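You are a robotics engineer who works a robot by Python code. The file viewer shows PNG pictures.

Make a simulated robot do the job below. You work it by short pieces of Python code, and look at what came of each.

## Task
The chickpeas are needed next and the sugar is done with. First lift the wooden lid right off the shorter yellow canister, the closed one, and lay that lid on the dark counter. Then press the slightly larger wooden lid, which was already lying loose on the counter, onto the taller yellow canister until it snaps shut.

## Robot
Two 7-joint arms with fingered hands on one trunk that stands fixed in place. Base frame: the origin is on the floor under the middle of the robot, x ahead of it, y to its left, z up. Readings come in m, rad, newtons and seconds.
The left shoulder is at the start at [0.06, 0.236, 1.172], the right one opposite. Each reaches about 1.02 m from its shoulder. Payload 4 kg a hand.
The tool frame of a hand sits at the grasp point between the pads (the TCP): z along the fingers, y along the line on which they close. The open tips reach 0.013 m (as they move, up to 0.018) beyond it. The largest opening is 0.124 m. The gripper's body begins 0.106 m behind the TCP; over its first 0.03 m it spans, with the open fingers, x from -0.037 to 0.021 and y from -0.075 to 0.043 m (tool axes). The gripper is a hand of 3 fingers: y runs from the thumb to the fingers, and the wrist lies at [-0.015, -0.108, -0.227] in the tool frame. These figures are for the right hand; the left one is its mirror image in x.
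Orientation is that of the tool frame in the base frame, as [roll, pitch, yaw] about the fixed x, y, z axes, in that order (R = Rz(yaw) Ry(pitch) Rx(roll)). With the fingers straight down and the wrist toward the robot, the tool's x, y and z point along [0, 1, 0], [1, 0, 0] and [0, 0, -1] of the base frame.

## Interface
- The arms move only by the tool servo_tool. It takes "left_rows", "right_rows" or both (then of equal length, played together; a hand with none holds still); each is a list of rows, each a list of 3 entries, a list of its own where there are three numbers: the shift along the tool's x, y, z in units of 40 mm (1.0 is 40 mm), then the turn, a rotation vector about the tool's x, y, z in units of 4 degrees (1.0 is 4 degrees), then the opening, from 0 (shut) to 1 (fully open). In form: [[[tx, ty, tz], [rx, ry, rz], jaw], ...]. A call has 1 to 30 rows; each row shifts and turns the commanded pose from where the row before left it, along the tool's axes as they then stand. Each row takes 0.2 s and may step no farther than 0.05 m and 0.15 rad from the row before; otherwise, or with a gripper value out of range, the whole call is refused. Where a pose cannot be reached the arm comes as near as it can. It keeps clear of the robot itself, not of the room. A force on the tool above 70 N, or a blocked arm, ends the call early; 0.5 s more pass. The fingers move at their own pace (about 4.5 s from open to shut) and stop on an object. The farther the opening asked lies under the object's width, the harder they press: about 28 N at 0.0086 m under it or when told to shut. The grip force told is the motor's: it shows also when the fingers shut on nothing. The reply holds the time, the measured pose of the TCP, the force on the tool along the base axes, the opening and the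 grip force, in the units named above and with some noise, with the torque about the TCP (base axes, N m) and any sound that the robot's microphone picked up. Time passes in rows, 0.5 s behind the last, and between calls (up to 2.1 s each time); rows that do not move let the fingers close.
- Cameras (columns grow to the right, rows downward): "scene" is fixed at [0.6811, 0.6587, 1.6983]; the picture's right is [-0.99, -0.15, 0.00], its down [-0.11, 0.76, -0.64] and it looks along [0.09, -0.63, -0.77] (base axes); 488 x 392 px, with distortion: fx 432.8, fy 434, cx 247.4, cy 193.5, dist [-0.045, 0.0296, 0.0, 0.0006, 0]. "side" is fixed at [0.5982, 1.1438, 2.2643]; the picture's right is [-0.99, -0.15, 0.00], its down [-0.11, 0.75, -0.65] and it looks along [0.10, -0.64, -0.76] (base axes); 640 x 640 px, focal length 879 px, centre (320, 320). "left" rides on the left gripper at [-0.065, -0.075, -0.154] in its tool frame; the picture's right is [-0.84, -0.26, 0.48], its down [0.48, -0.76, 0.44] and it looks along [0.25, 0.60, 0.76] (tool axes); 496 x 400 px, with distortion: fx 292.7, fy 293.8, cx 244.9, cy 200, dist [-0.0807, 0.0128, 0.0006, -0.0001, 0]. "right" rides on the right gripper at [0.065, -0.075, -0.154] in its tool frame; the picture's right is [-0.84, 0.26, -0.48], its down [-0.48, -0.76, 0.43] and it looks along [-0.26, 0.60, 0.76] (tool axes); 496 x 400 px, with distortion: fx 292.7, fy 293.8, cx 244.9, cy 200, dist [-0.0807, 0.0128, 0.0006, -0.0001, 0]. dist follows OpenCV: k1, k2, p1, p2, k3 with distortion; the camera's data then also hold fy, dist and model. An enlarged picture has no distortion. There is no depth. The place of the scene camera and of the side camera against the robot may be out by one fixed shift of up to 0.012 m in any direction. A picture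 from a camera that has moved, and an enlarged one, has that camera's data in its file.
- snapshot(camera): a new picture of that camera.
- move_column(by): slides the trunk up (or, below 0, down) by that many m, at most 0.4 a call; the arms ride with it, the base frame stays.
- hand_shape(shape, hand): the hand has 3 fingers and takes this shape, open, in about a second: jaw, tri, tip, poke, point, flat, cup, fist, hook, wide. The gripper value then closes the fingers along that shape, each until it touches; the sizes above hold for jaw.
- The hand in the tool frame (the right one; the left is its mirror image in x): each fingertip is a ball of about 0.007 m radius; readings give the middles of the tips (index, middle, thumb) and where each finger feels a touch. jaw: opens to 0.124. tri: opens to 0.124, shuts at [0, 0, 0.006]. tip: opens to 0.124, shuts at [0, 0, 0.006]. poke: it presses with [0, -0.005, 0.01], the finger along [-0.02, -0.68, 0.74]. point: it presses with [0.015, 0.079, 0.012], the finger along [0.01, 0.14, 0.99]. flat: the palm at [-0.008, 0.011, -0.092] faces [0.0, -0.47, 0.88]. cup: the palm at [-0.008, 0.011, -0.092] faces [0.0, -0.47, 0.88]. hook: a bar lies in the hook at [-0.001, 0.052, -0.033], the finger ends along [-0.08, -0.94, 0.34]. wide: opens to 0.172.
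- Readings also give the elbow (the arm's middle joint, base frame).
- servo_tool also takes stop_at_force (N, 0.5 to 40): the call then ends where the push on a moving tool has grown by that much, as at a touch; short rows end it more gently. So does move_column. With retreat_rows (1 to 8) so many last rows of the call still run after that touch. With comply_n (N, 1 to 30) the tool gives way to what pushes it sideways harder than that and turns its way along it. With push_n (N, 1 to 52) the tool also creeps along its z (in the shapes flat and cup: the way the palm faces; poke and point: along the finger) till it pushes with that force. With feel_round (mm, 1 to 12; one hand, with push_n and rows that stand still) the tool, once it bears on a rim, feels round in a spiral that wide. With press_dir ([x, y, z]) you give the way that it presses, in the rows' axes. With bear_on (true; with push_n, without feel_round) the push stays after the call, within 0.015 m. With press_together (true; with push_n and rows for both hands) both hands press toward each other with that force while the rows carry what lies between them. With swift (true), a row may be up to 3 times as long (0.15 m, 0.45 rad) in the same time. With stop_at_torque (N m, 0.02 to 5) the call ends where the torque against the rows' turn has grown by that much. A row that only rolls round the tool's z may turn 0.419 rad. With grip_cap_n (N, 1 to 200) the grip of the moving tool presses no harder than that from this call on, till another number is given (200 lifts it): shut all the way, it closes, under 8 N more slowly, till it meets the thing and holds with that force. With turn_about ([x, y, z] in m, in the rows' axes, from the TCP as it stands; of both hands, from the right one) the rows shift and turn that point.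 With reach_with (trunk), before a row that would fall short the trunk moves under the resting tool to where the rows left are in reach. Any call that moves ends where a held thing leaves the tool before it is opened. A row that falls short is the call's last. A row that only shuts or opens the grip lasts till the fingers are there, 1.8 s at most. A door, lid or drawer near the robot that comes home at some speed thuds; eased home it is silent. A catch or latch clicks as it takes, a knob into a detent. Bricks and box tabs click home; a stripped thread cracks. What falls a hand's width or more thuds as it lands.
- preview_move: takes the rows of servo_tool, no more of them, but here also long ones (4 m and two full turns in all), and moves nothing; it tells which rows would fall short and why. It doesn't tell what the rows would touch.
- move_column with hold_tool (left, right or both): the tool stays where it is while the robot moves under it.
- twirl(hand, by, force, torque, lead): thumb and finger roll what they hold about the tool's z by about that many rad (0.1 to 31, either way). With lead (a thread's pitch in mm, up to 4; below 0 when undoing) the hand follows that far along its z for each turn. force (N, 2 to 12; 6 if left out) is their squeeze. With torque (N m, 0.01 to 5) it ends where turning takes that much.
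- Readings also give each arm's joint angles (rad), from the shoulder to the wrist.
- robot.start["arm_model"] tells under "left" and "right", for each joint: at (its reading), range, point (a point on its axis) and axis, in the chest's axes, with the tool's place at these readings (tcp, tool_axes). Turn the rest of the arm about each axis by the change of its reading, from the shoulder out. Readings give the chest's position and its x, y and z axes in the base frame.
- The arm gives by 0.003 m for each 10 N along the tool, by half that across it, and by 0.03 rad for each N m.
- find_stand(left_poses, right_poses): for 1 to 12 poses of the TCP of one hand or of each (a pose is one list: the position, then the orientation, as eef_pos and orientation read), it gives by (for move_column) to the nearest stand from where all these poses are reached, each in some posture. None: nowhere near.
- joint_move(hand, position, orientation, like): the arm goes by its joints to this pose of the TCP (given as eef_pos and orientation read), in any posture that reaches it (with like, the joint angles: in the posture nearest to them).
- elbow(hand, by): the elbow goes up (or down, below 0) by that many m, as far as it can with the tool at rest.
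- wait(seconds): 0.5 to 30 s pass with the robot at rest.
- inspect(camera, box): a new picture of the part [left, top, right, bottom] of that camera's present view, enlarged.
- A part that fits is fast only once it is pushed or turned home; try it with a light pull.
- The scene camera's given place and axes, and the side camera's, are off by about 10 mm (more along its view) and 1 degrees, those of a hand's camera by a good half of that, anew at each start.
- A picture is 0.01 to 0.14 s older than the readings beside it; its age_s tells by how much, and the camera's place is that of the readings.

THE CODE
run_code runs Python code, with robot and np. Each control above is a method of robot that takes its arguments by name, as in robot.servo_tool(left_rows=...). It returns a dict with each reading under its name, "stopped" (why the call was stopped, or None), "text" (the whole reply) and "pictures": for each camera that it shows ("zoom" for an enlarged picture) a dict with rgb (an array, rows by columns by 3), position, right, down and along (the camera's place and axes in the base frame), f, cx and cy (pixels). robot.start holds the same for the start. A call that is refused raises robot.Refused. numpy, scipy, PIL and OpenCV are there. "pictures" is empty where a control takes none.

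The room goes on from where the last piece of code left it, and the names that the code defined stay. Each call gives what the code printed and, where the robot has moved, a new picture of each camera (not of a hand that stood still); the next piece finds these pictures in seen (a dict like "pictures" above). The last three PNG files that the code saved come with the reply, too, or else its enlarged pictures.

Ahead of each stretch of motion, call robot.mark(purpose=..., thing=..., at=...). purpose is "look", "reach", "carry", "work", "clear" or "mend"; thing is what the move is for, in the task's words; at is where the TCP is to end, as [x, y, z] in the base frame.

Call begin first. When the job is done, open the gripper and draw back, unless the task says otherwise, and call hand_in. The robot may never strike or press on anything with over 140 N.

Request:
begin()

```text
The code runs in /workdir/runs/start0.
t: 0.0
left_eef_pos: [0.6011, 0.414, 1.1941]
left_orientation: [-3.14, -0.001, 1.57]
left_contact_force: [0.7, 0.6, 0.1]
left_ft_torque: [-0.01, 0.01, 0.02]
left_gripper_width: 0.1235
left_finger_force: 0.0
left_shape: jaw
left_fingertips: [[-0.0083, 0.0693, 0.0057], [0.0089, 0.0689, 0.0051], [0.0003, -0.0693, 0.0009]]
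left_joint angles: [0.101, 0.101, -0.127, 1.817, -0.244, 0.524, -0.175]
left_elbow: [0.1378, 0.3814, 1.5371]
right_eef_pos: [0.557, -0.1256, 1.213]
right_orientation: [-3.14, 0.0, 1.571]
right_contact_force: [-0.3, -0.2, 0.2]
right_ft_torque: [0.01, 0.01, -0.04]
right_gripper_width: 0.1236
right_finger_force: 0.0
right_shape: jaw
right_fingertips: [[0.0082, 0.0685, 0.0047], [-0.0083, 0.0688, 0.0049], [0.0002, -0.0688, 0.0017]]
right_joint angles: [-0.517, 0.138, -0.086, 2.004, -0.883, 0.689, 0.932]
right_elbow: [0.1438, -0.3273, 1.5508]
trunk travel left (down, up): [-0.535, 0.055]
chest position: [0.001, -0.0006, 1.172]
chest axes: [[1.0, -0.0002, -0.0015], [0.0002, 1.0, -0.0005], [0.0015, 0.0005, 1.0]]
at 0 s; pictures: scene, right, left, side
```

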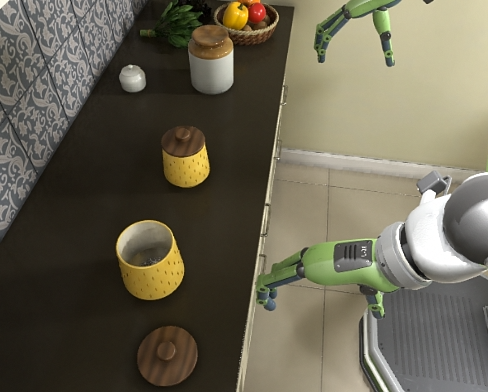

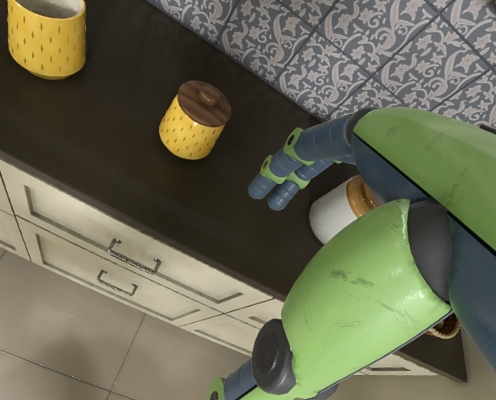

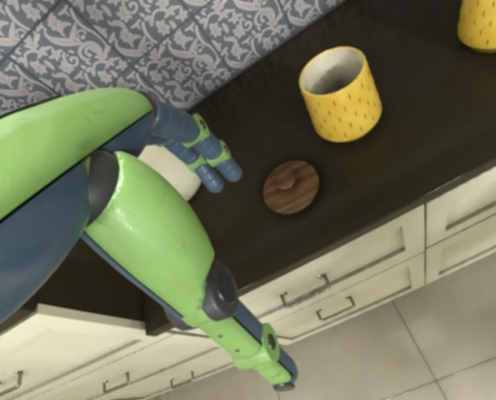

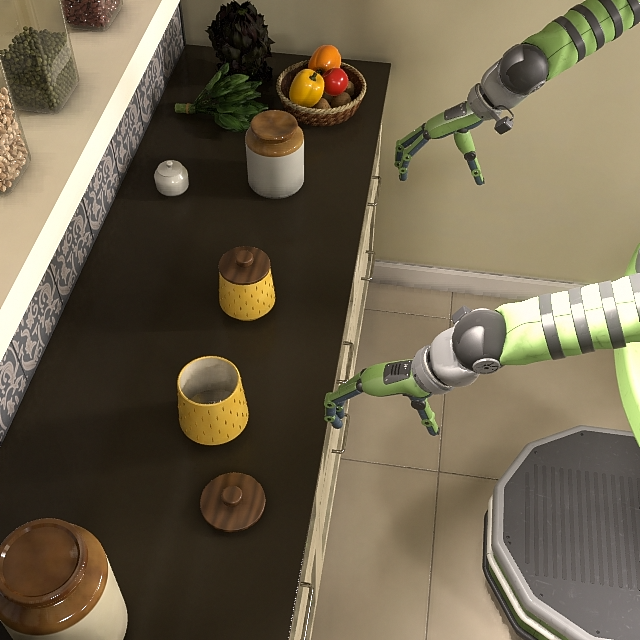

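```python
from PIL import Image
S=robot.start
print(S.keys())
for k,v in S['pictures'].items():
    print(k,{a:(b if a!='rgb' else b.shape) for a,b in v.items()})
print(S['arm_model'])
z1=robot.inspect(camera='side',box=[195,230,300,335])
z2=robot.inspect(camera='side',box=[160,345,270,455])
z3=robot.inspect(camera='side',box=[180,450,290,560])
print({a:(b if a!='rgb' else b.shape) for a,b in z1['pictures']['zoom'].items()})
```

```text
dict_keys(['stopped', 'text', 't', 'left_eef_pos', 'left_orientation', 'left_contact_force', 'left_ft_torque', 'left_gripper_width', 'left_finger_force', 'left_shape', 'left_fingertips', 'left_joint angles', 'left_elbow', 'right_eef_pos', 'right_orientation', 'right_contact_force', 'right_ft_torque', 'right_gripper_width', 'right_finger_force', 'right_shape', 'right_fingertips', 'right_joint angles', 'right_elbow', 'trunk travel left (down, up)', 'chest position', 'chest axes', 'pictures', 'arm_model'])
scene {'position': array([0.6811, 0.6587, 1.6983]), 'right': array([-0.9894, -0.1454,  0.    ]), 'down': array([-0.112 ,  0.7619, -0.6379]), 'along': array([ 0.0927, -0.6311, -0.7701]), 'f': 432.8, 'cx': 247.4, 'cy': 193.5, 'fy': 434.0, 'dist': array([-0.045 ,  0.0296,  0.    ,  0.0006,  0.    ]), 'model': 'radial', 'age_s': 0.098, 'rgb': (392, 488, 3)}
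right {'position': array([ 0.4812, -0.0606,  1.3686]), 'right': array([ 0.2565, -0.8377,  0.4822]), 'down': array([-0.7606, -0.4828, -0.434 ]), 'along': array([ 0.5963, -0.2554, -0.761 ]), 'f': 292.7, 'cx': 244.9, 'cy': 200.0, 'fy': 293.8, 'dist': array([-0.0807,  0.0128,  0.0006, -0.0001,  0.    ]), 'model': 'radial', 'age_s': 0.047, 'rgb': (400, 496, 3)}
left {'position': array([0.5265, 0.3494, 1.3488]), 'right': array([-0.2584, -0.838 , -0.4806]), 'down': array([-0.7601,  0.4834, -0.4343]), 'along': array([ 0.5963,  0.253 , -0.7619]), 'f': 292.7, 'cx': 244.9, 'cy': 200.0, 'fy': 293.8, 'dist': array([-0.0807,  0.0128,  0.0006, -0.0001,  0.    ]), 'model': 'radial', 'age_s': 0.047, 'rgb': (400, 496, 3)}
side {'position': array([0.5982, 1.1438, 2.2643]), 'right': array([-0.9885, -0.151 ,  0.    ]), 'down': array([-0.1147,  0.7508, -0.6505]), 'along': array([ 0.0982, -0.643 , -0.7595]), 'f': 879.2, 'cx': 320.0, 'cy': 320.0, 'age_s': 0.035, 'rgb': (640, 640, 3)}
{'left': {'at': [0.10175, 0.10193, -0.12671, 1.81724, -0.24382, 0.52447, -0.17453], 'range': [[-2.25147, 2.25147], [-1.46608, 2.05949], [-2.56563, 2.56563], [0.03491, 2.56563], [-2.86234, 2.86234], [-2.00713, 2.00713], [-3.00197, 3.00197]], 'point': [[0.0585, 0.1761, -0.1612], [0.0583, 0.235, 0.0005], [0.0702, 0.2768, 0.1116], [0.136, 0.3813, 0.364], [0.2579, 0.4067, 0.3512], [0.4891, 0.4286, 0.252], [0.5314, 0.4286, 0.1962]], 'axis': [[-0.0014, 0.3424, 0.9396], [-0.1011, 0.9347, -0.3408], [-0.0998, -0.3504, -0.9313], [-0.2254, 0.9196, -0.3218], [-0.9155, -0.0869, 0.3928], [-0.1383, 0.9849, -0.1043], [-0.6033, -0.0002, 0.7975]], 'slides': [False, False, False, False, False, False, False], 'tcp': [0.5972, 0.4136, 0.0255], 'tool_axes': [[0.0002, 1.0, 0.0005], [1.0, -0.0002, 0.0019], [0.0019, 0.0005, -1.0]]}, 'right':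 {'at': [-0.51592, 0.13753, -0.08465, 2.00311, -0.88383, 0.68958, 0.93183], 'range': [[-2.25147, 2.25147], [-1.46608, 2.05949], [-2.56563, 2.56563], [0.03491, 2.56563], [-2.86234, 2.86234], [-2.00713, 2.00713], [-3.00197, 3.00197]], 'point': [[0.0585, -0.1771, -0.1614], [0.0583, -0.2362, 0.0003], [0.0723, -0.2692, 0.114], [0.1405, -0.3291, 0.38], [0.2508, -0.271, 0.3684], [0.4448, -0.142, 0.2709], [0.487, -0.1419, 0.215]], 'axis': [[0.0014, 0.3434, -0.9392], [-0.4937, 0.817, 0.298], [0.1179, -0.2766, 0.9537], [-0.4191, 0.8569, 0.3003], [0.768, 0.5109, -0.3861], [-0.6402, 0.5967, -0.4839], [0.6033, 0.0005, -0.7975]], 'slides': [False, False, False, False, False, False, False], 'tcp': [0.5528, -0.1267, 0.0444], 'tool_axes': [[0.0, 1.0, 0.0006], [1.0, 0.0, 0.0019], [0.0019, 0.0006, -1.0]]}}
{'position': array([0.5982, 1.1438, 2.2643]), 'right': array([-0.9885, -0.151 ,  0.    ]), 'down': array([-0.1147,  0.7508, -0.6505]), 'along': array([ 0.0982, -0.643 , -0.7595]), 'f': 5358.9, 'cx': 761.9, 'cy': 548.6, 'age_s': 0.035, 'rgb': (640, 640, 3)}
at 0 s; pictures: 002_zoom.png, 003_zoom.png, 004_zoom.png
```

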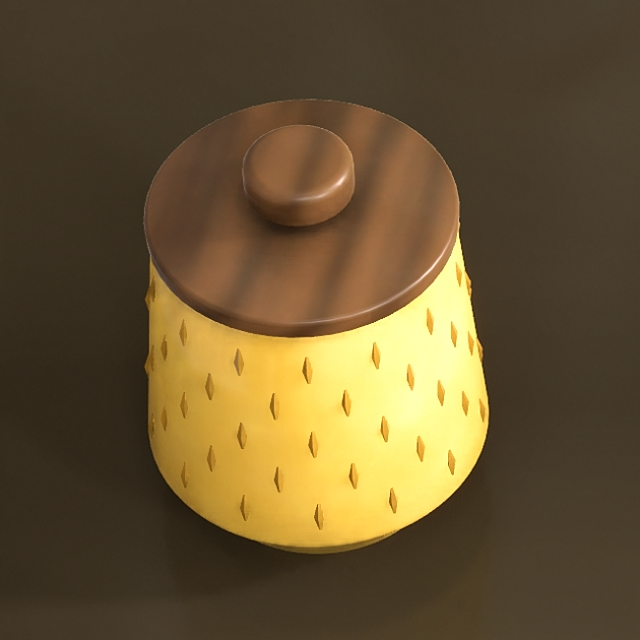

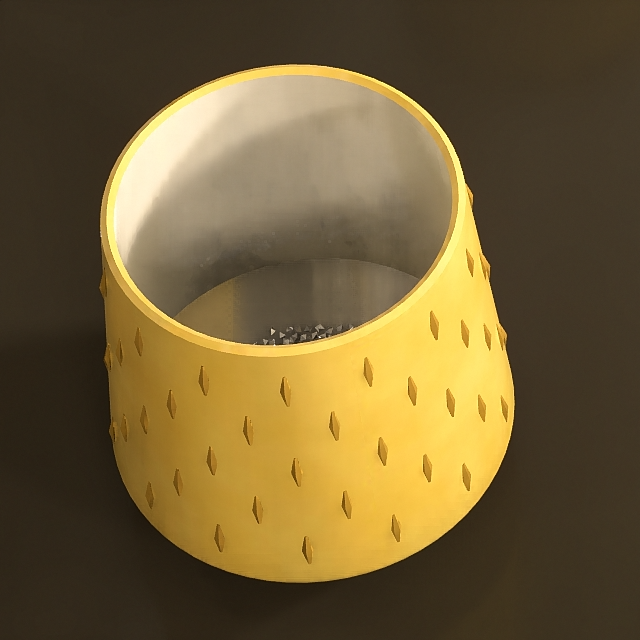

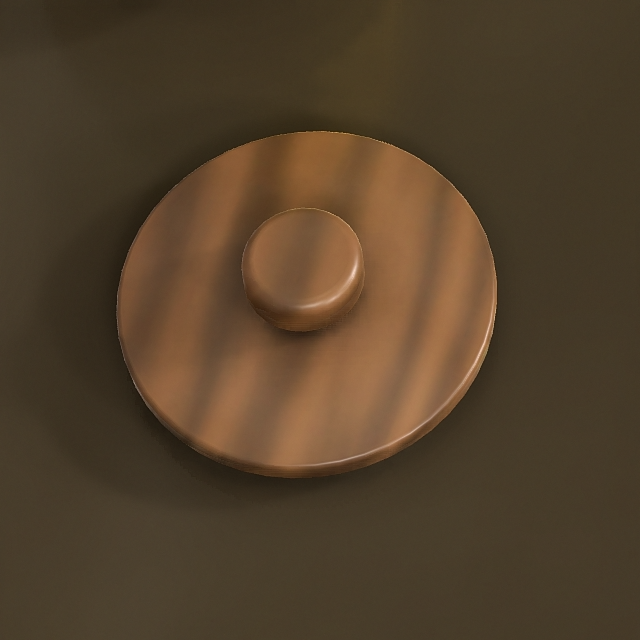

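```python
Z={}
Z['side_s']=z1['pictures']['zoom'];Z['side_t']=z2['pictures']['zoom'];Z['side_l']=z3['pictures']['zoom']
def zoom(cam,box): return robot.inspect(camera=cam,box=box)['pictures']['zoom']
Z['right_s']=zoom('right',[145,70,245,170])
Z['left_t']=zoom('left',[285,40,395,150])
Z['left_l']=zoom('left',[250,147,332,229])
```

```text
at 0 s; pictures: 005_zoom.png, 006_zoom.png, 007_zoom.png
```

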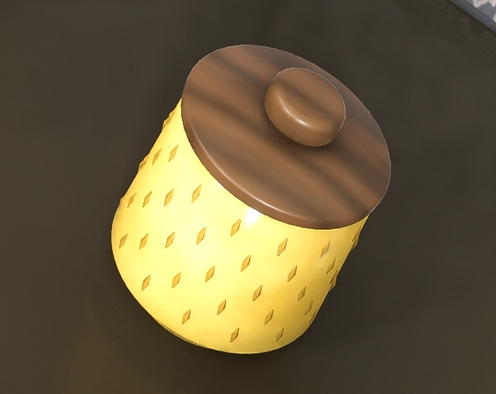

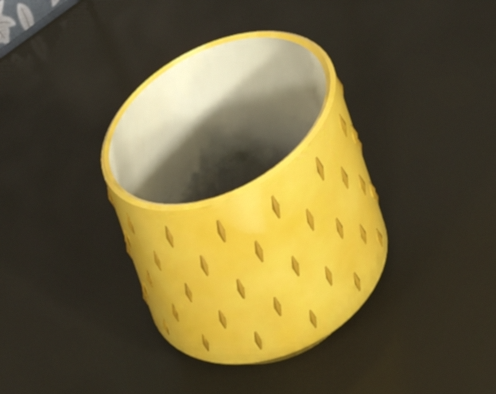

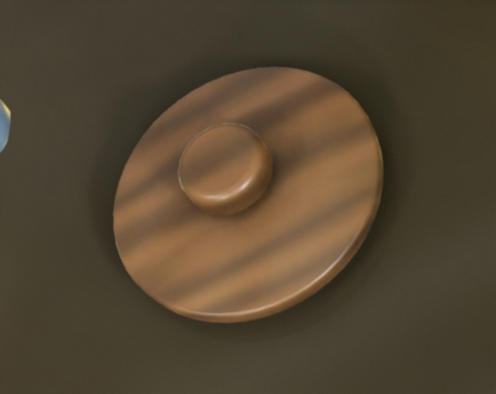

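```python
Z['scene_s']=zoom('scene',[145,115,227,197])
Z['scene_t']=zoom('scene',[102,212,198,308])
Z['scene_l']=zoom('scene',[127,310,209,392])
```

```text
at 0 s; pictures: 008_zoom.png, 009_zoom.png, 010_zoom.png
```

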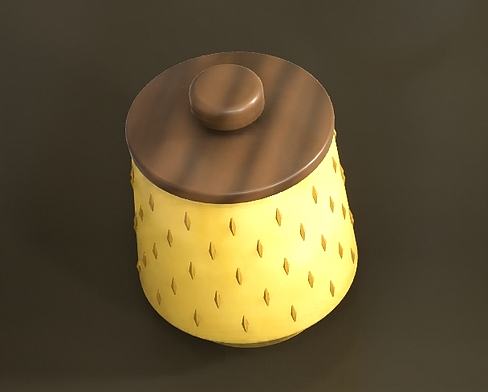

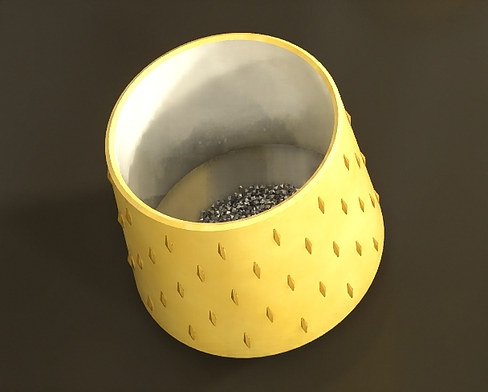

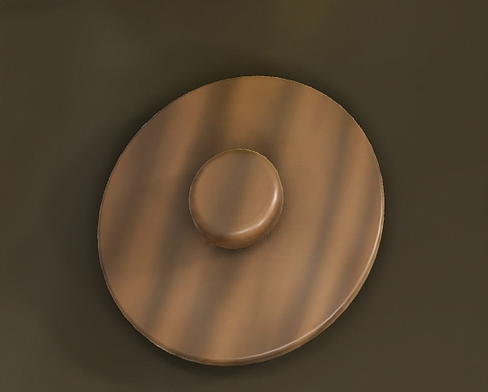

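```python
import cv2
from scipy.optimize import least_squares
from scipy.spatial.transform import Rotation as Rot
def ray(c,u,v):
    x=(u-c['cx'])/c['f']; y=(v-c['cy'])/c.get('fy',c['f'])
    if 'dist' in c:
        K=np.array([[c['f'],0,c['cx']],[0,c['fy'],c['cy']],[0,0,1]])
        x,y=cv2.undistortPoints(np.array([[[u,v]]],float),K,np.array(c['dist']))[0,0]
    d=c['along']+x*c['right']+y*c['down']; return d/np.linalg.norm(d)
def proj(c,P):
    P=np.atleast_2d(P)-c['position']
    z=P@c['along']; x=P@c['right']/z; y=P@c['down']/z
    if 'dist' in c:
        k1,k2,p1,p2,k3=c['dist']; r2=x*x+y*y; s=1+k1*r2+k2*r2**2
        x,y=x*s+2*p1*x*y+p2*(r2+2*x*x), y*s+p1*(r2+2*y*y)+2*p2*x*y
    return np.c_[c['cx']+c['f']*x,c['cy']+c.get('fy',c['f'])*y]
def tri(obs):
    A=np.zeros((3,3));b=np.zeros(3)
    for c,u,v in obs:
        d=ray(c,u,v);M=np.eye(3)-np.outer(d,d);A+=M;b+=M@c['position']
    P=np.linalg.solve(A,b)
    res=[np.linalg.norm(np.cross(P-c['position'],ray(c,u,v))) for c,u,v in obs]
    return P,np.round(res,4)
def onz(c,u,v,z):
    d=ray(c,u,v);return c['position']+d*(z-c['position'][2])/d[2]
for k in Z: print(k,Z[k]['rgb'].shape,Z[k]['f'],Z[k]['cx'],Z[k]['cy'],Z[k].get('fy'),Z[k].get('dist'))
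print('short knob',tri([(Z['side_s'],298,166),(Z['right_s'],308,101),(Z['scene_s'],227,89)]))
print('short knob',tri([(Z['side_s'],298,166),(Z['right_s'],308,101)]))
print('short knob',tri([(Z['right_s'],308,101),(Z['scene_s'],227,89)]))
print('lid knob',tri([(Z['side_l'],301,258),(Z['left_l'],220,160),(Z['scene_l'],235,193)]))
print('lid knob',tri([(Z['side_l'],301,258),(Z['left_l'],220,160)]))
print('lid knob',tri([(Z['left_l'],220,160),(Z['scene_l'],235,193)]))
print('rim',tri([(Z['side_t'],283,208),(Z['left_t'],218,119),(Z['scene_t'],222,130)]))
```

```text
side_s (640, 640, 3) 5358.9 761.9 548.6 None None
side_t (640, 640, 3) 5115.3 930.9 -145.5 None None
side_l (640, 640, 3) 5115.3 814.5 -756.4 None None
right_s (394, 496, 3) 1120.3 443.8 508.7 None None
left_t (394, 496, 3) 985.2 -84.5 562.4 None None
left_l (394, 496, 3) 1398.9 25.5 255.0 None None
scene_s (392, 488, 3) 2065.7 538.0 375.0 None None
scene_t (392, 488, 3) 1755.6 641.4 -75.0 None None
scene_l (392, 488, 3) 2028.8 619.9 -546.7 None None
short knob (array([ 0.93421596, -0.0508171 ,  1.01739883]), array([0.0006, 0.0042, 0.0041]))
short knob (array([ 0.93266329, -0.05007468,  1.01623042]), array([0.0022, 0.0022]))
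short knob (array([ 0.93478954, -0.0507761 ,  1.01686568]), array([0.0041, 0.0041]))
lid knob (array([0.86834005, 0.40564531, 0.90277123]), array([0.0042, 0.0016, 0.0056]))
lid knob (array([0.86720977, 0.40814414, 0.90186164]), array([0.0015, 0.0015]))
lid knob (array([0.86778479, 0.40446577, 0.90706459]), array([0.0034, 0.0034]))
rim (array([0.9383024 , 0.24423345, 1.00506171]), array([0.0041, 0.0018, 0.0024]))
at 0 s; pictures: none, as the robot has not moved
```

```python
def Rof(o): return Rot.from_euler('xyz',o).as_matrix()
def tips(r,h): return np.array(r[h+'_eef_pos'])+np.array(r[h+'_fingertips'])@Rof(r[h+'_orientation']).T
def draw(c,pts=None,curves=None,name=None,rad=None,scale=1):
    im=np.ascontiguousarray(c['rgb']).copy()
    if scale!=1: im=cv2.resize(im,None,fx=scale,fy=scale,interpolation=cv2.INTER_CUBIC)
    f=lambda q:tuple(np.round(((np.array(q)+0.5)*scale-0.5)*16).astype(int).tolist())
    if pts is not None:
        for P in np.atleast_2d(pts):
            q=proj(c,P)[0]; cv2.circle(im,f(q),24,(255,0,0),-1,cv2.LINE_AA,4)
            if rad: cv2.circle(im,f(q),int(16*scale*rad*c['f']/((P-c['position'])@c['along'])),(255,0,0),1,cv2.LINE_AA,4)
    for C in (curves or []):
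        for q in proj(c,C): cv2.circle(im,f(q),12,(0,255,255),-1,cv2.LINE_AA,4)
    if name: Image.fromarray(im).save(name)
    return im
TL=tips(S,'left');TR=tips(S,'right')
for cam in ['side','scene']:
    print(cam,proj(S['pictures'][cam],TL).round(),proj(S['pictures'][cam],TR).round())
Z['side_L']=zoom('side',[315,345,450,480]);Z['side_R']=zoom('side',[380,100,500,220])
Z['scene_L']=zoom('scene',[245,230,395,350]);Z['scene_R']=zoom('scene',[300,0,410,88])
draw(Z['side_L'],TL,rad=0.007,name='a.png');draw(Z['side_R'],TR,rad=0.007,name='b.png')
Image.fromarray(np.vstack([draw(Z['scene_L'],TL,rad=0.007,scale=2),draw(Z['scene_R'],TR,rad=0.007,scale=2)])).save('c.png')
```

```text
side [[347. 413.]
 [346. 422.]
 [441. 428.]] [[409. 177.]
 [410. 171.]
 [485. 180.]]
scene [[285. 298.]
 [284. 311.]
 [396. 318.]] [[331.  57.]
 [331.  53.]
 [401.  59.]]
at 0 s; pictures: a.png, b.png, c.png
```

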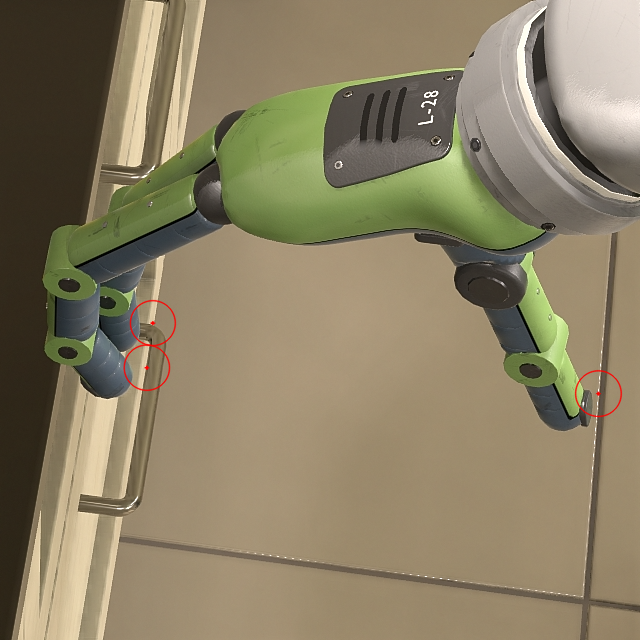

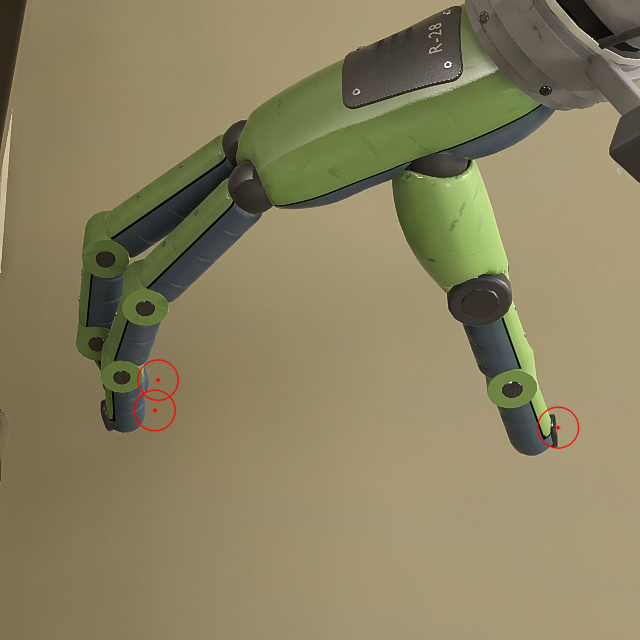

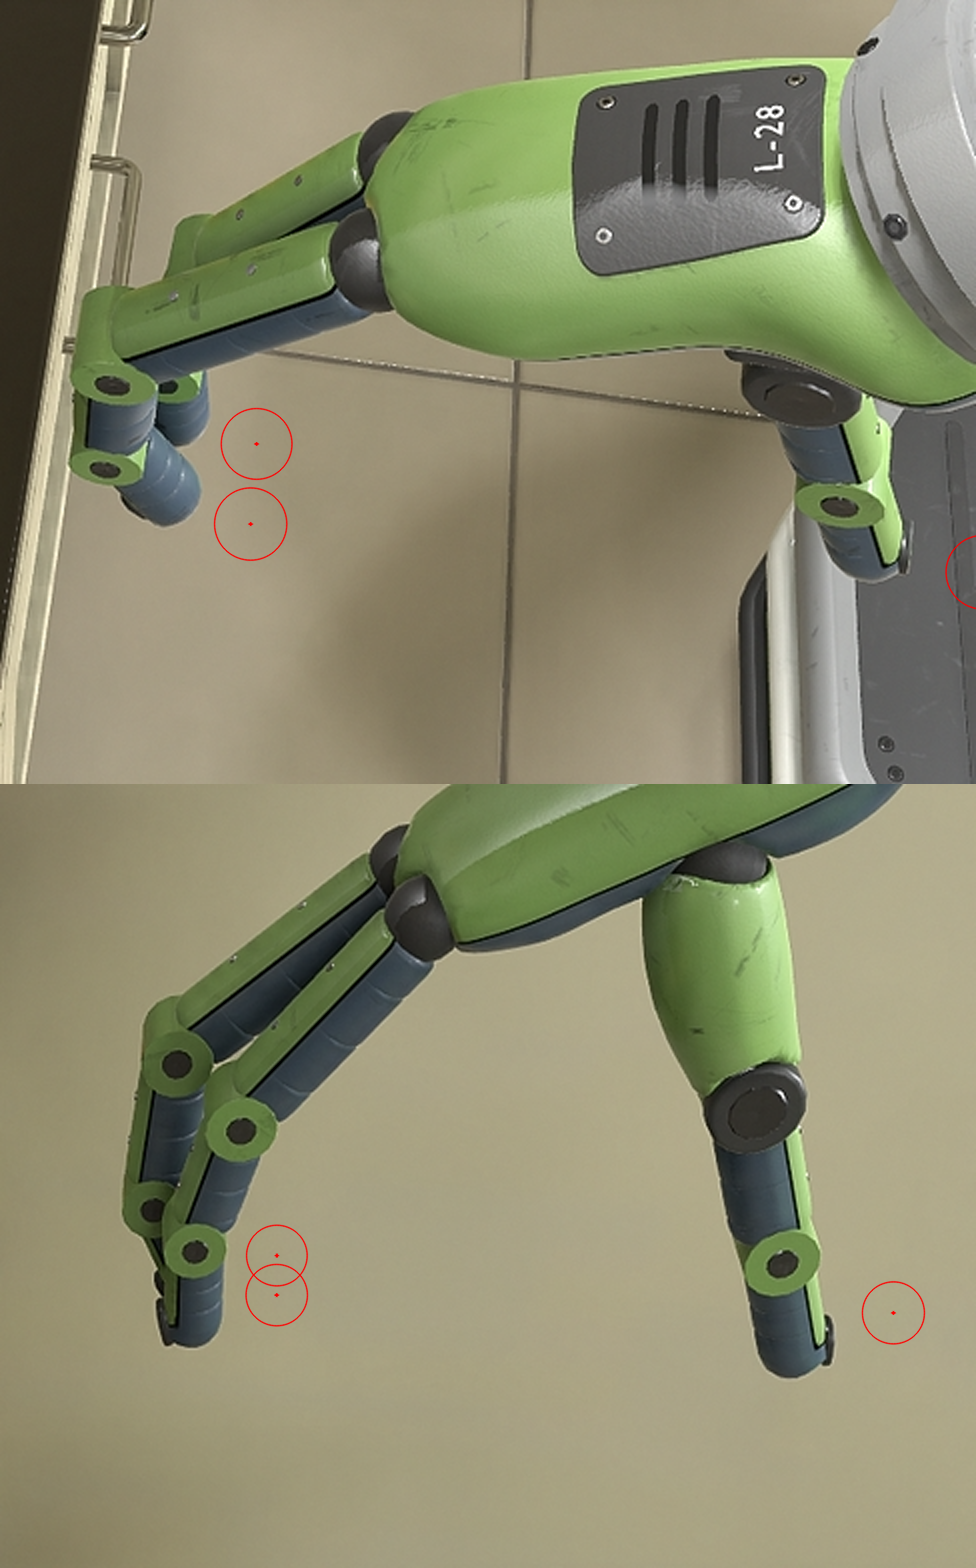

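```python
for cam,T in [('left',TL),('right',TR)]:
    print(cam,proj(S['pictures'][cam],T).round())
Z['left_f']=zoom('left',[165,130,275,218]);Z['left_th']=zoom('left',[225,312,335,400])
Z['right_f']=zoom('right',[220,145,330,233]);Z['right_th']=zoom('right',[170,312,280,400])
Z['right_t']=zoom('right',[0,0,110,88]);Z['left_s']=zoom('left',[400,0,496,77])
Image.fromarray(np.vstack([np.hstack([draw(Z['left_f'],TL,rad=0.007),draw(Z['left_th'],TL,rad=0.007)]),np.hstack([draw(Z['right_f'],TR,rad=0.007),draw(Z['right_th'],TR,rad=0.007)])])).save('a.png')
Image.fromarray(np.hstack([Z['right_t']['rgb'],Z['left_s']['rgb']])).save('b.png')
for k in Z:
    if k[:4] in('left','righ'): print(k,Z[k]['position'],Z[k]['along'],Z[k]['right'],Z[k]['rgb'].shape)
```

```text
left [[235. 184.]
 [217. 195.]
 [284. 395.]]
right [[254. 183.]
 [272. 194.]
 [205. 391.]]
right_s [ 0.4812 -0.0606  1.3686] [ 0.5963 -0.2554 -0.761 ] [ 0.2565 -0.8377  0.4822] (394, 496, 3)
left_t [0.5265 0.3494 1.3488] [ 0.5963  0.253  -0.7619] [-0.2584 -0.838  -0.4806] (394, 496, 3)
left_l [0.5265 0.3494 1.3488] [ 0.5963  0.253  -0.7619] [-0.2584 -0.838  -0.4806] (394, 496, 3)
left_f [0.5265 0.3494 1.3488] [ 0.5963  0.253  -0.7619] [-0.2584 -0.838  -0.4806] (394, 496, 3)
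left_th [0.5265 0.3494 1.3488] [ 0.5963  0.253  -0.7619] [-0.2584 -0.838  -0.4806] (394, 496, 3)
right_f [ 0.4812 -0.0606  1.3686] [ 0.5963 -0.2554 -0.761 ] [ 0.2565 -0.8377  0.4822] (394, 496, 3)
right_th [ 0.4812 -0.0606  1.3686] [ 0.5963 -0.2554 -0.761 ] [ 0.2565 -0.8377  0.4822] (394, 496, 3)
right_t [ 0.4812 -0.0606  1.3686] [ 0.5963 -0.2554 -0.761 ] [ 0.2565 -0.8377  0.4822] (394, 496, 3)
left_s [0.5265 0.3494 1.3488] [ 0.5963  0.253  -0.7619] [-0.2584 -0.838  -0.4806] (394, 496, 3)
at 0 s; pictures: a.png, b.png
```

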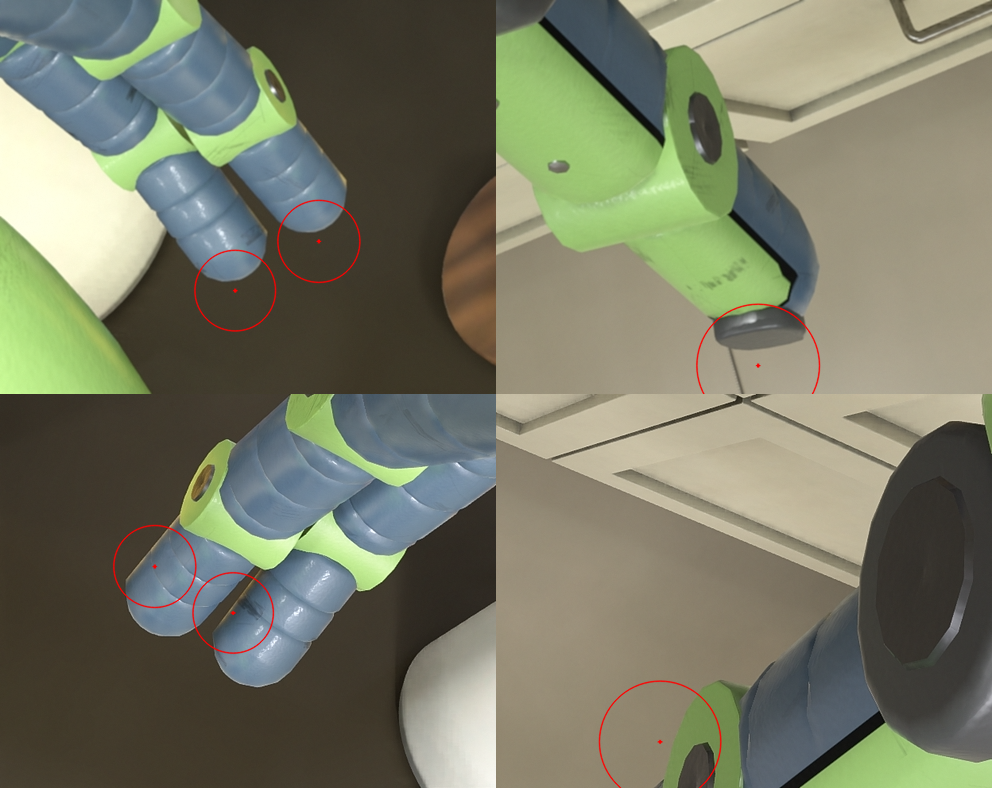

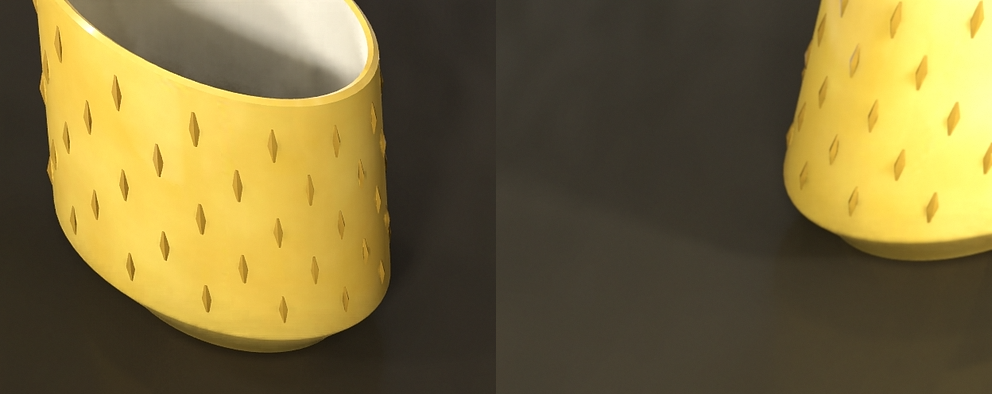

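```python
from scipy import ndimage as ndi
def ell_edges(c,pts,n=90,w=7,keep=None):
    # refine an ellipse through hand-picked points by strongest colour gradient along the normal
    e=cv2.fitEllipse(np.array(pts,np.float32));(x0,y0),(a,b),an=e;a/=2;b/=2;an=np.radians(an)
    Rm=np.array([[np.cos(an),-np.sin(an)],[np.sin(an),np.cos(an)]])
    im=cv2.GaussianBlur(cv2.cvtColor(c['rgb'],cv2.COLOR_RGB2LAB).astype(float),(0,0),0.8)*np.array([0.6,2,1.5])
    out=[]
    for t in np.linspace(0,2*np.pi,n,endpoint=False):
        p=np.array([x0,y0])+Rm@[a*np.cos(t),b*np.sin(t)];nn=Rm@[np.cos(t)/a,np.sin(t)/b];nn/=np.linalg.norm(nn)
        if keep and not keep(*p): continue
        s=np.arange(-w,w+.01,0.25);q=p+s[:,None]*nn
        if q.min()<1 or q[:,0].max()>im.shape[1]-2 or q[:,1].max()>im.shape[0]-2: continue
        v=np.stack([ndi.map_coordinates(im[...,k],[q[:,1],q[:,0]],order=1) for k in range(3)],1)
        g=np.linalg.norm(ndi.gaussian_filter1d(v,2,axis=0,order=1),axis=1)
        out.append(q[np.argmax(g)])
    return np.array(out)
E={}
E['rim']={'side_t':ell_edges(Z['side_t'],[(295,75),(452,195),(275,345),(114,225),(160,120),(410,290),(400,105),(160,310)],w=4),
 'scene_t':ell_edges(Z['scene_t'],[(240,39),(335,115),(205,223),(112,145),(150,70),(300,187),(310,62),(140,202)],w=3),
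 'left_t':ell_edges(Z['left_t'],[(270,37),(328,85),(165,204),(109,160),(160,79),(280,160),(220,194),(215,48)],w=3),
 'right_t':ell_edges(Z['right_t'],[(69,1),(110,35),(170,68),(240,91),(300,97),(350,85),(368,50),(352,8)],w=3)}
E['slid']={'side_s':ell_edges(Z['side_s'],[(305,99),(460,215),(300,337),(144,222),(190,135),(415,130),(415,302),(190,305)],w=6),
 'scene_s':ell_edges(Z['scene_s'],[(235,52),(335,122),(225,204),(125,132),(160,73),(305,71),(300,182),(155,186)],w=5),
 'right_s':ell_edges(Z['right_s'],[(245,44),(391,168),(325,229),(181,103),(330,74),(240,200),(200,60),(375,208)],w=5)}
E['llid']={'side_l':ell_edges(Z['side_l'],[(315,131),(497,295),(295,478),(117,312),(175,185),(445,178),(440,425),(170,432)],w=6),
 'scene_l':ell_edges(Z['scene_l'],[(255,76),(384,205),(225,365),(98,238),(145,124),(350,115),(338,320),(135,328)],w=5),
 'left_l':ell_edges(Z['left_l'],[(280,67),(383,168),(220,323),(113,222),(165,112),(352,97),(330,278),(145,294)],w=5)}
E['sknob']={'side_s':ell_edges(Z['side_s'],[(298,125),(355,178),(298,226),(243,176),(259,139),(339,139),(340,211),(259,212)],n=40,w=4),
 'scene_s':ell_edges(Z['scene_s'],[(227,64),(264,97),(227,130),(189,97),(200,73),(254,74),(254,120),(201,121)],n=40,w=3),
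 'right_s':ell_edges(Z['right_s'],[(295,68),(346,115),(316,146),(265,100),(328,79),(283,134),(274,77),(337,137)],n=40,w=3)}
E['lknob']={'side_l':ell_edges(Z['side_l'],[(303,208),(364,268),(302,332),(242,270),(260,225),(347,226),(346,314),(260,314)],n=40,w=4),
 'scene_l':ell_edges(Z['scene_l'],[(239,149),(283,196),(233,249),(189,202),(204,164),(270,163),(268,234),(203,235)],n=40,w=3),
 'left_l':ell_edges(Z['left_l'],[(229,123),(272,166),(222,214),(178,173),(193,138),(259,136),(258,200),(192,201)],n=40,w=3)}
def show_edges(items,name):
    ims=[]
    for k,ess in items:
        im=Z[k]['rgb'].copy()
        for es in ess:
            for q in es: cv2.circle(im,(int(round(q[0])),int(round(q[1]))),1,(0,255,255),-1)
        cv=np.zeros((500,640,3),np.uint8);h=min(500,im.shape[0]);cv[:h,:im.shape[1]]=im[:h];ims.append(cv[:,:520])
    Image.fromarray(np.hstack(ims)).save(name)
show_edges([(k,[v]) for k,v in E['rim'].items()],'a.png')
show_edges([(k,[v,E['sknob'][k]]) for k,v in E['slid'].items()],'b.png')
show_edges([(k,[v,E['lknob'][k]]) for k,v in E['llid'].items()],'c.png')
```

```text
at 0 s; pictures: b.png, c.png
```

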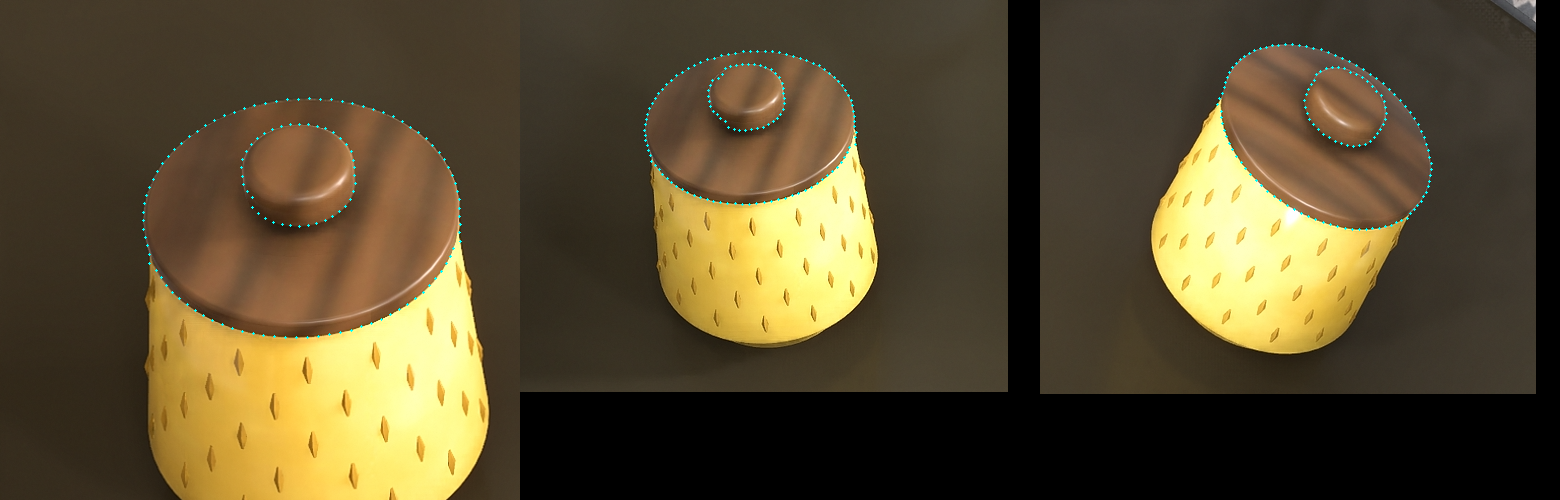

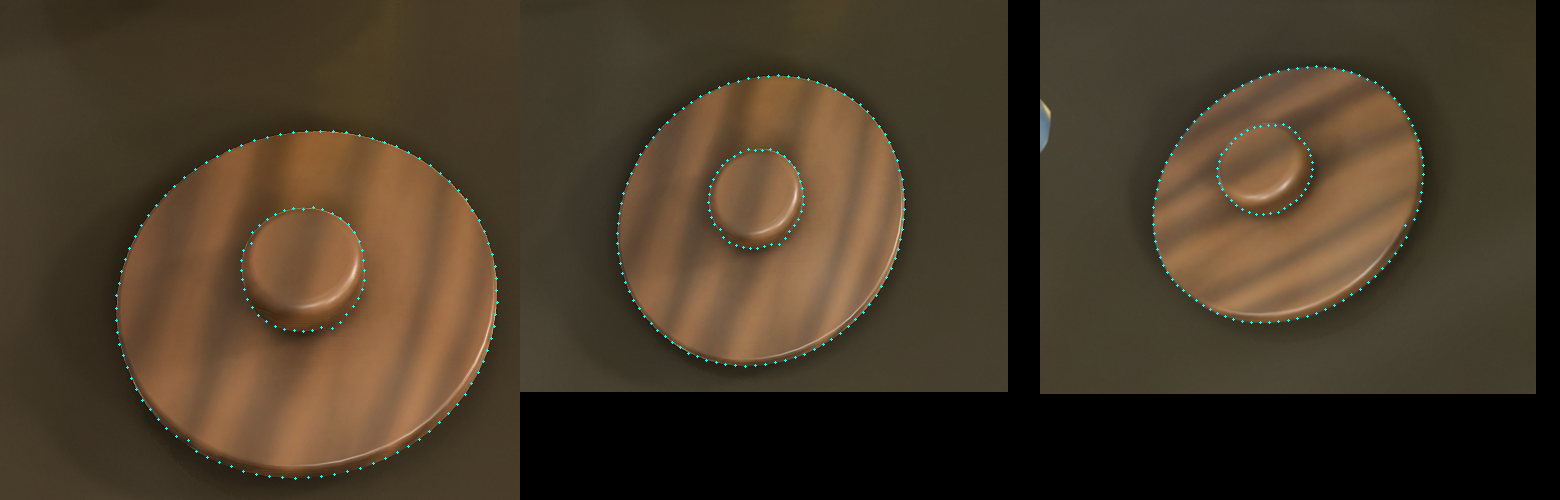

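```python
CAMS=['side','scene','left','right']
def corr(c,d):
    # d: shift(3) and rotvec(3) in the camera's own axes
    A=np.c_[c['right'],c['down'],c['along']]
    U,_,Vt=np.linalg.svd(A);A=U@Vt
    B=A@Rot.from_rotvec(d[3:]).as_matrix()
    o=dict(c);o['position']=c['position']+A@d[:3];o['right'],o['down'],o['along']=B.T;return o
def rays(c,uv):
    d=c['along']+((uv[:,0]+0.5-c['cx'])/c['f'])[:,None]*c['right']+((uv[:,1]+0.5-c['cy'])/c['f'])[:,None]*c['down']
    return d/np.linalg.norm(d,axis=1)[:,None]
def disc(r,z0,z1,f):
    t=np.linspace(0,np.pi/2,8)
    return np.r_[np.c_[r-f+f*np.sin(t),z0+f-f*np.cos(t)],np.c_[np.full(5,r),np.linspace(z0+f,z1-f,5)],np.c_[r-f+f*np.cos(t),z1-f+f*np.sin(t)]]
def sil(c,uv,ctr,prof,Rm=None):
    d=rays(c,uv);p=c['position']-ctr
    if Rm is not None: d=d@Rm;p=p@Rm
    t=(prof[None,:,1]-p[2])/d[:,2:3]
    X=p[0]+t*d[:,0:1];Y=p[1]+t*d[:,1:2]
    return (np.hypot(X,Y)-prof[None,:,0]).min(1)
PT=[('side_L',TL[1],108,376,2),('side_L',TL[0],115,329,3),('side_L',TL[2],561,409,2),('side_R',TR[0],125,413,2),('side_R',TR[2],531,435,2),
('scene_L',TL[1],82.5,244.5,2),('scene_L',TL[0],86.5,205,3),('scene_L',TL[2],435.5,273.5,2),('scene_R',TR[0],95.5,266,2),('scene_R',TR[2],394.5,281,2),
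('left_f',TL[0],305,193,3),('left_f',TL[1],226,241,3),('left_th',TL[2],262,262,10),('right_f',TR[0],166,202,3),('right_f',TR[1],255,253,3)]
names=['tx','ty','tz','tr','sx','sy','sz','sr','lx','ly','lz','lr','th','kr','k0','k1']
x0=np.r_[np.zeros(24),0.925,0.24,1.0,0.052,0.92,-0.05,0.995,0.052,0.855,0.405,0.88,0.057,0.008,0.018,0.008,0.022]
def res(x,det=False):
    D={n:x[6*i:6*i+6] for i,n in enumerate(CAMS)};p=dict(zip(names,x[24:]));out={}
    C=lambda k:corr(Z[k],D[k.split('_')[0]])
    for n in CAMS:
        out['prior'+n]=D[n]/(np.r_[.01,.01,.014,.012,.012,.012] if n[0]=='s' else np.r_[.005,.005,.007,.007,.007,.007])
    for i,(k,P,u,v,s) in enumerate(PT): out['pt%d'%i+k]=(proj(C(k),P)[0]-[u+.5,v+.5])/s
    for k,e in E['rim'].items(): out['rim'+k]=sil(C(k),e,np.array([p['tx'],p['ty'],p['tz']]),np.array([[p['tr'],0]]))/0.001
    for o in 'sl':
        ctr=np.array([p[o+'x'],p[o+'y'],p[o+'z']])
        for k,e in E[o+'lid'].items(): out[o+'lid'+k]=sil(C(k),e,ctr,disc(p[o+'r'],-p['th'],0,0.002))/0.001
        for k,e in E[o+'knob'].items(): out[o+'knob'+k]=sil(C(k),e,ctr,disc(p['kr'],p['k0'],p['k1'],0.004))/0.0015
    return out if det else np.concatenate(list(out.values()))
sol=least_squares(res,x0,x_scale=0.01,loss='soft_l1')
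cov=np.linalg.inv(sol.jac.T@sol.jac);sd=np.sqrt(np.diag(cov))
for i,n in enumerate(CAMS): print(n,sol.x[6*i:6*i+6].round(4))
for i,n in enumerate(names): print(n,round(sol.x[24+i],4),round(sd[24+i],4))
for k,v in res(sol.x,True).items(): print(k,round(float(np.sqrt((v**2).mean())),2),end='; ')
D={n:sol.x[6*i:6*i+6] for i,n in enumerate(CAMS)};G=dict(zip(names,sol.x[24:]))
show_edges([(k,[v]) for k,v in E['rim'].items()],'rim.png')
```

```text
side [ 0.0064  0.0018  0.0125  0.0027  0.0037 -0.0055]
scene [ 0.0066  0.0033 -0.0166  0.0022  0.0132 -0.0098]
left [ 0.0032  0.009  -0.0046  0.0011 -0.0054  0.0035]
right [-0.0014 -0.006   0.0159 -0.0009 -0.0019 -0.0034]
tx 0.9192 0.0011
ty 0.2501 0.001
tz 1.0147 0.0015
tr 0.0508 0.0002
sx 0.9194 0.0011
sy -0.0489 0.0012
sz 1.0049 0.0016
sr 0.0513 0.0002
lx 0.8496 0.0011
ly 0.409 0.0008
lz 0.893 0.0019
lr 0.0565 0.0002
th 0.0083 0.0004
kr 0.018 0.0002
k0 0.0073 0.0004
k1 0.0219 0.0004
priorside 0.52; priorscene 0.8; priorleft 0.91; priorright 1.08; pt0side_L 0.51; pt1side_L 0.82; pt2side_L 1.38; pt3side_R 0.35; pt4side_R 0.5; pt5scene_L 0.29; pt6scene_L 0.45; pt7scene_L 1.11; pt8scene_R 0.73; pt9scene_R 0.43; pt10left_f 0.56; pt11left_f 0.09; pt12left_th 1.69; pt13right_f 0.68; pt14right_f 0.58; rimside_t 0.12; rimscene_t 0.34; rimleft_t 0.31; rimright_t 0.17; slidside_s 0.18; slidscene_s 0.28; slidright_s 0.21; sknobside_s 0.25; sknobscene_s 0.42; sknobright_s 0.23; llidside_l 0.19; llidscene_l 0.11; llidleft_l 0.27; lknobside_l 0.27; lknobscene_l 0.22; lknobleft_l 0.29;
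at 0 s; pictures: none, as the robot has not moved
```

```python
P0={k:corr(v,D[k]) for k,v in S['pictures'].items()}
sd_,sc_=P0['side'],P0['scene']
print('counter corner',tri([(sd_,390.5,63),(sc_,294.5,7),(P0['right'],467,382)]))
for uv in [(390,63),(345,330),(292,636)]: print('front edge',onz(sd_,*uv,0.875).round(3))
for uv in [(0,160),(280,297)]: print('front edge R',onz(P0['right'],*uv,0.875).round(3))
for uv in [(495,166),(240,291)]: print('front edge L',onz(P0['left'],*uv,0.875).round(3))
for uv in [(187,47),(0,445)]: print('back edge',onz(sd_,*uv,0.875).round(3))
print('white jar top',tri([(sd_,274,125),(sc_,211,35)]),'base front',onz(sd_,276,198,0.875).round(3))
print('big jar top', [onz(sd_,42,560,z).round(3) for z in (1.05,1.1)])
for z in (1.2,1.3,1.4,1.5): print('shelf',z,onz(sd_,0,362,z).round(3),onz(sd_,181,0,z).round(3),onz(sc_,0,33,z).round(3),onz(sc_,26,0,z).round(3))
Rdown=np.array([[0,1,0],[1,0,0],[0,0,-1]],float).T
def Rt(yaw,tilt): return Rot.from_euler('z',yaw,degrees=True).as_matrix()@Rot.from_euler('y',-tilt,degrees=True).as_matrix()@Rdown
def eul(R): return Rot.from_matrix(R).as_euler('xyz').tolist()
def onerow(p0,R0,p1,R1,j): return [(R0.T@(np.array(p1)-p0)/0.04).tolist(),(Rot.from_matrix(R0.T@R1).as_rotvec(degrees=True)/4).tolist(),float(j)]
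for tilt in (0,3,6):
    for h,p,yaw in [('right',[0.9194,-0.0489,1.03],8),('right',[0.9194,-0.0489,1.08],8),('left',[0.9192,0.25,1.047],0),('left',[0.9192,0.25,1.09],0)]:
        r=robot.preview_move(**{h+'_rows':[onerow(np.array(S[h+'_eef_pos']),Rof(S[h+'_orientation']),p,Rt(yaw,tilt),0.5)]})
        print(tilt,h,p,r['text'][:400])
```

```text
counter corner (array([ 0.71492804, -0.98939819,  0.87832222]), array([0.0016, 0.0014, 0.0017]))
front edge [ 0.717 -0.997  0.875]
front edge [ 0.711 -0.02   0.875]
front edge [0.709 0.62  0.875]
front edge R [0.698 0.179 0.875]
front edge R [ 0.708 -0.356  0.875]
front edge L [0.705 0.119 0.875]
front edge L [0.711 0.575 0.875]
back edge [ 1.291 -0.983  0.875]
back edge [1.3   0.354 0.875]
white jar top (array([ 0.93314106, -0.44996598,  1.04341028]), array([0.0014, 0.0014])) base front [ 0.925 -0.396  0.875]
big jar top [array([1.074, 0.632, 1.05 ]), array([1.054, 0.653, 1.1  ])]
shelf 1.2 [1.191 0.398 1.2  ] [ 1.189 -0.67   1.2  ] [ 1.335 -0.12   1.2  ] [ 1.35  -0.272  1.2  ]
shelf 1.3 [1.134 0.468 1.3  ] [ 1.132 -0.499  1.3  ] [1.205 0.035 1.3  ] [ 1.217 -0.087  1.3  ]
shelf 1.4 [1.077 0.538 1.4  ] [ 1.075 -0.328  1.4  ] [1.075 0.191 1.4  ] [1.084 0.098 1.4  ]
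shelf 1.5 [1.02  0.608 1.5  ] [ 1.019 -0.156  1.5  ] [0.945 0.346 1.5  ] [0.951 0.284 1.5  ]
0 right [0.9194, -0.0489, 1.03] every row is in reach
right fingertips at the last pose, as now bent (base frame): [[0.985, -0.032, 1.028], [0.987, -0.049, 1.028], [0.85, -0.059, 1.03]]
0 right [0.9194, -0.0489, 1.08] right hand would fall short: row 1 (row 1: the arm is stretched; short by 0.009 m and 0.0 rad; the last pose is in reach with the trunk moved by 0.05 m; with reach_with the robot looks for a place from which the rows are in reach)
right fingertips at the last pose, as now bent (base frame): [[0.985, -0.032, 1.078], [0.987, -0.049, 1.078], [0.849, -0.059, 1.08]]
0 left [0.9192, 0.25, 1.047] every row is in reach
left fingertips at the last pose, as now bent (base frame): [[0.987, 0.242, 1.044], [0.987, 0.259, 1.044], [0.849, 0.25, 1.047]]
0 left [0.9192, 0.25, 1.09] every row is in reach
left fingertips at the last pose, as now bent (base frame): [[0.987, 0.242, 1.087], [0.987, 0.259, 1.087], [0.849, 0.25, 1.09]]
3 right [0.9194, -0.0489, 1.03] every row is in reach
right fingertips at the last pose, as now bent (base frame): [[0.985, -0.032, 1.031], [0.988, -0.049, 1.031], [0.85, -0.059, 1.027]]
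3 right [0.9194, -0.0489, 1.08] every row is in reach
right fingertips at the last pose, as now bent (base frame): [[0.985, -0.032, 1.081], [0.987, -0.049, 1.081], [0.85, -0.059, 1.077]]
3 left [0.9192, 0.25, 1.047] every row is in reach
left fingertips at the last pose, as now bent (base frame): [[0.987, 0.242, 1.048], [0.987, 0.259, 1.048], [0.849, 0.25, 1.044]]
3 left [0.9192, 0.25, 1.09] every row is in reach
left fingertips at the last pose, as now bent (base frame): [[0.987, 0.242, 1.091], [0.987, 0.259, 1.091], [0.849, 0.25, 1.087]]
6 right [0.9194, -0.0489, 1.03] every row is in reach
right fingertips at the last pose, as now bent (base frame): [[0.985, -0.032, 1.035], [0.988, -0.049, 1.035], [0.85, -0.059, 1.023]]
6 right [0.9194, -0.0489, 1.08] every row is in reach
right fingertips at the last pose, as now bent (base frame): [[0.985, -0.032, 1.085], [0.987, -0.049, 1.085], [0.85, -0.059, 1.073]]
6 left [0.9192, 0.25, 1.047] every row is in reach
left fingertips at the last pose, as now bent (base frame): [[0.987, 0.242, 1.052], [0.987, 0.259, 1.052], [0.85, 0.25, 1.04]]
6 left [0.9192, 0.25, 1.09] every row is in reach
left fingertips at the last pose, as now bent (base frame): [[0.987, 0.242, 1.095], [0.987, 0.259, 1.095], [0.849, 0.25, 1.083]]
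at 0 s; pictures: scene, side
```

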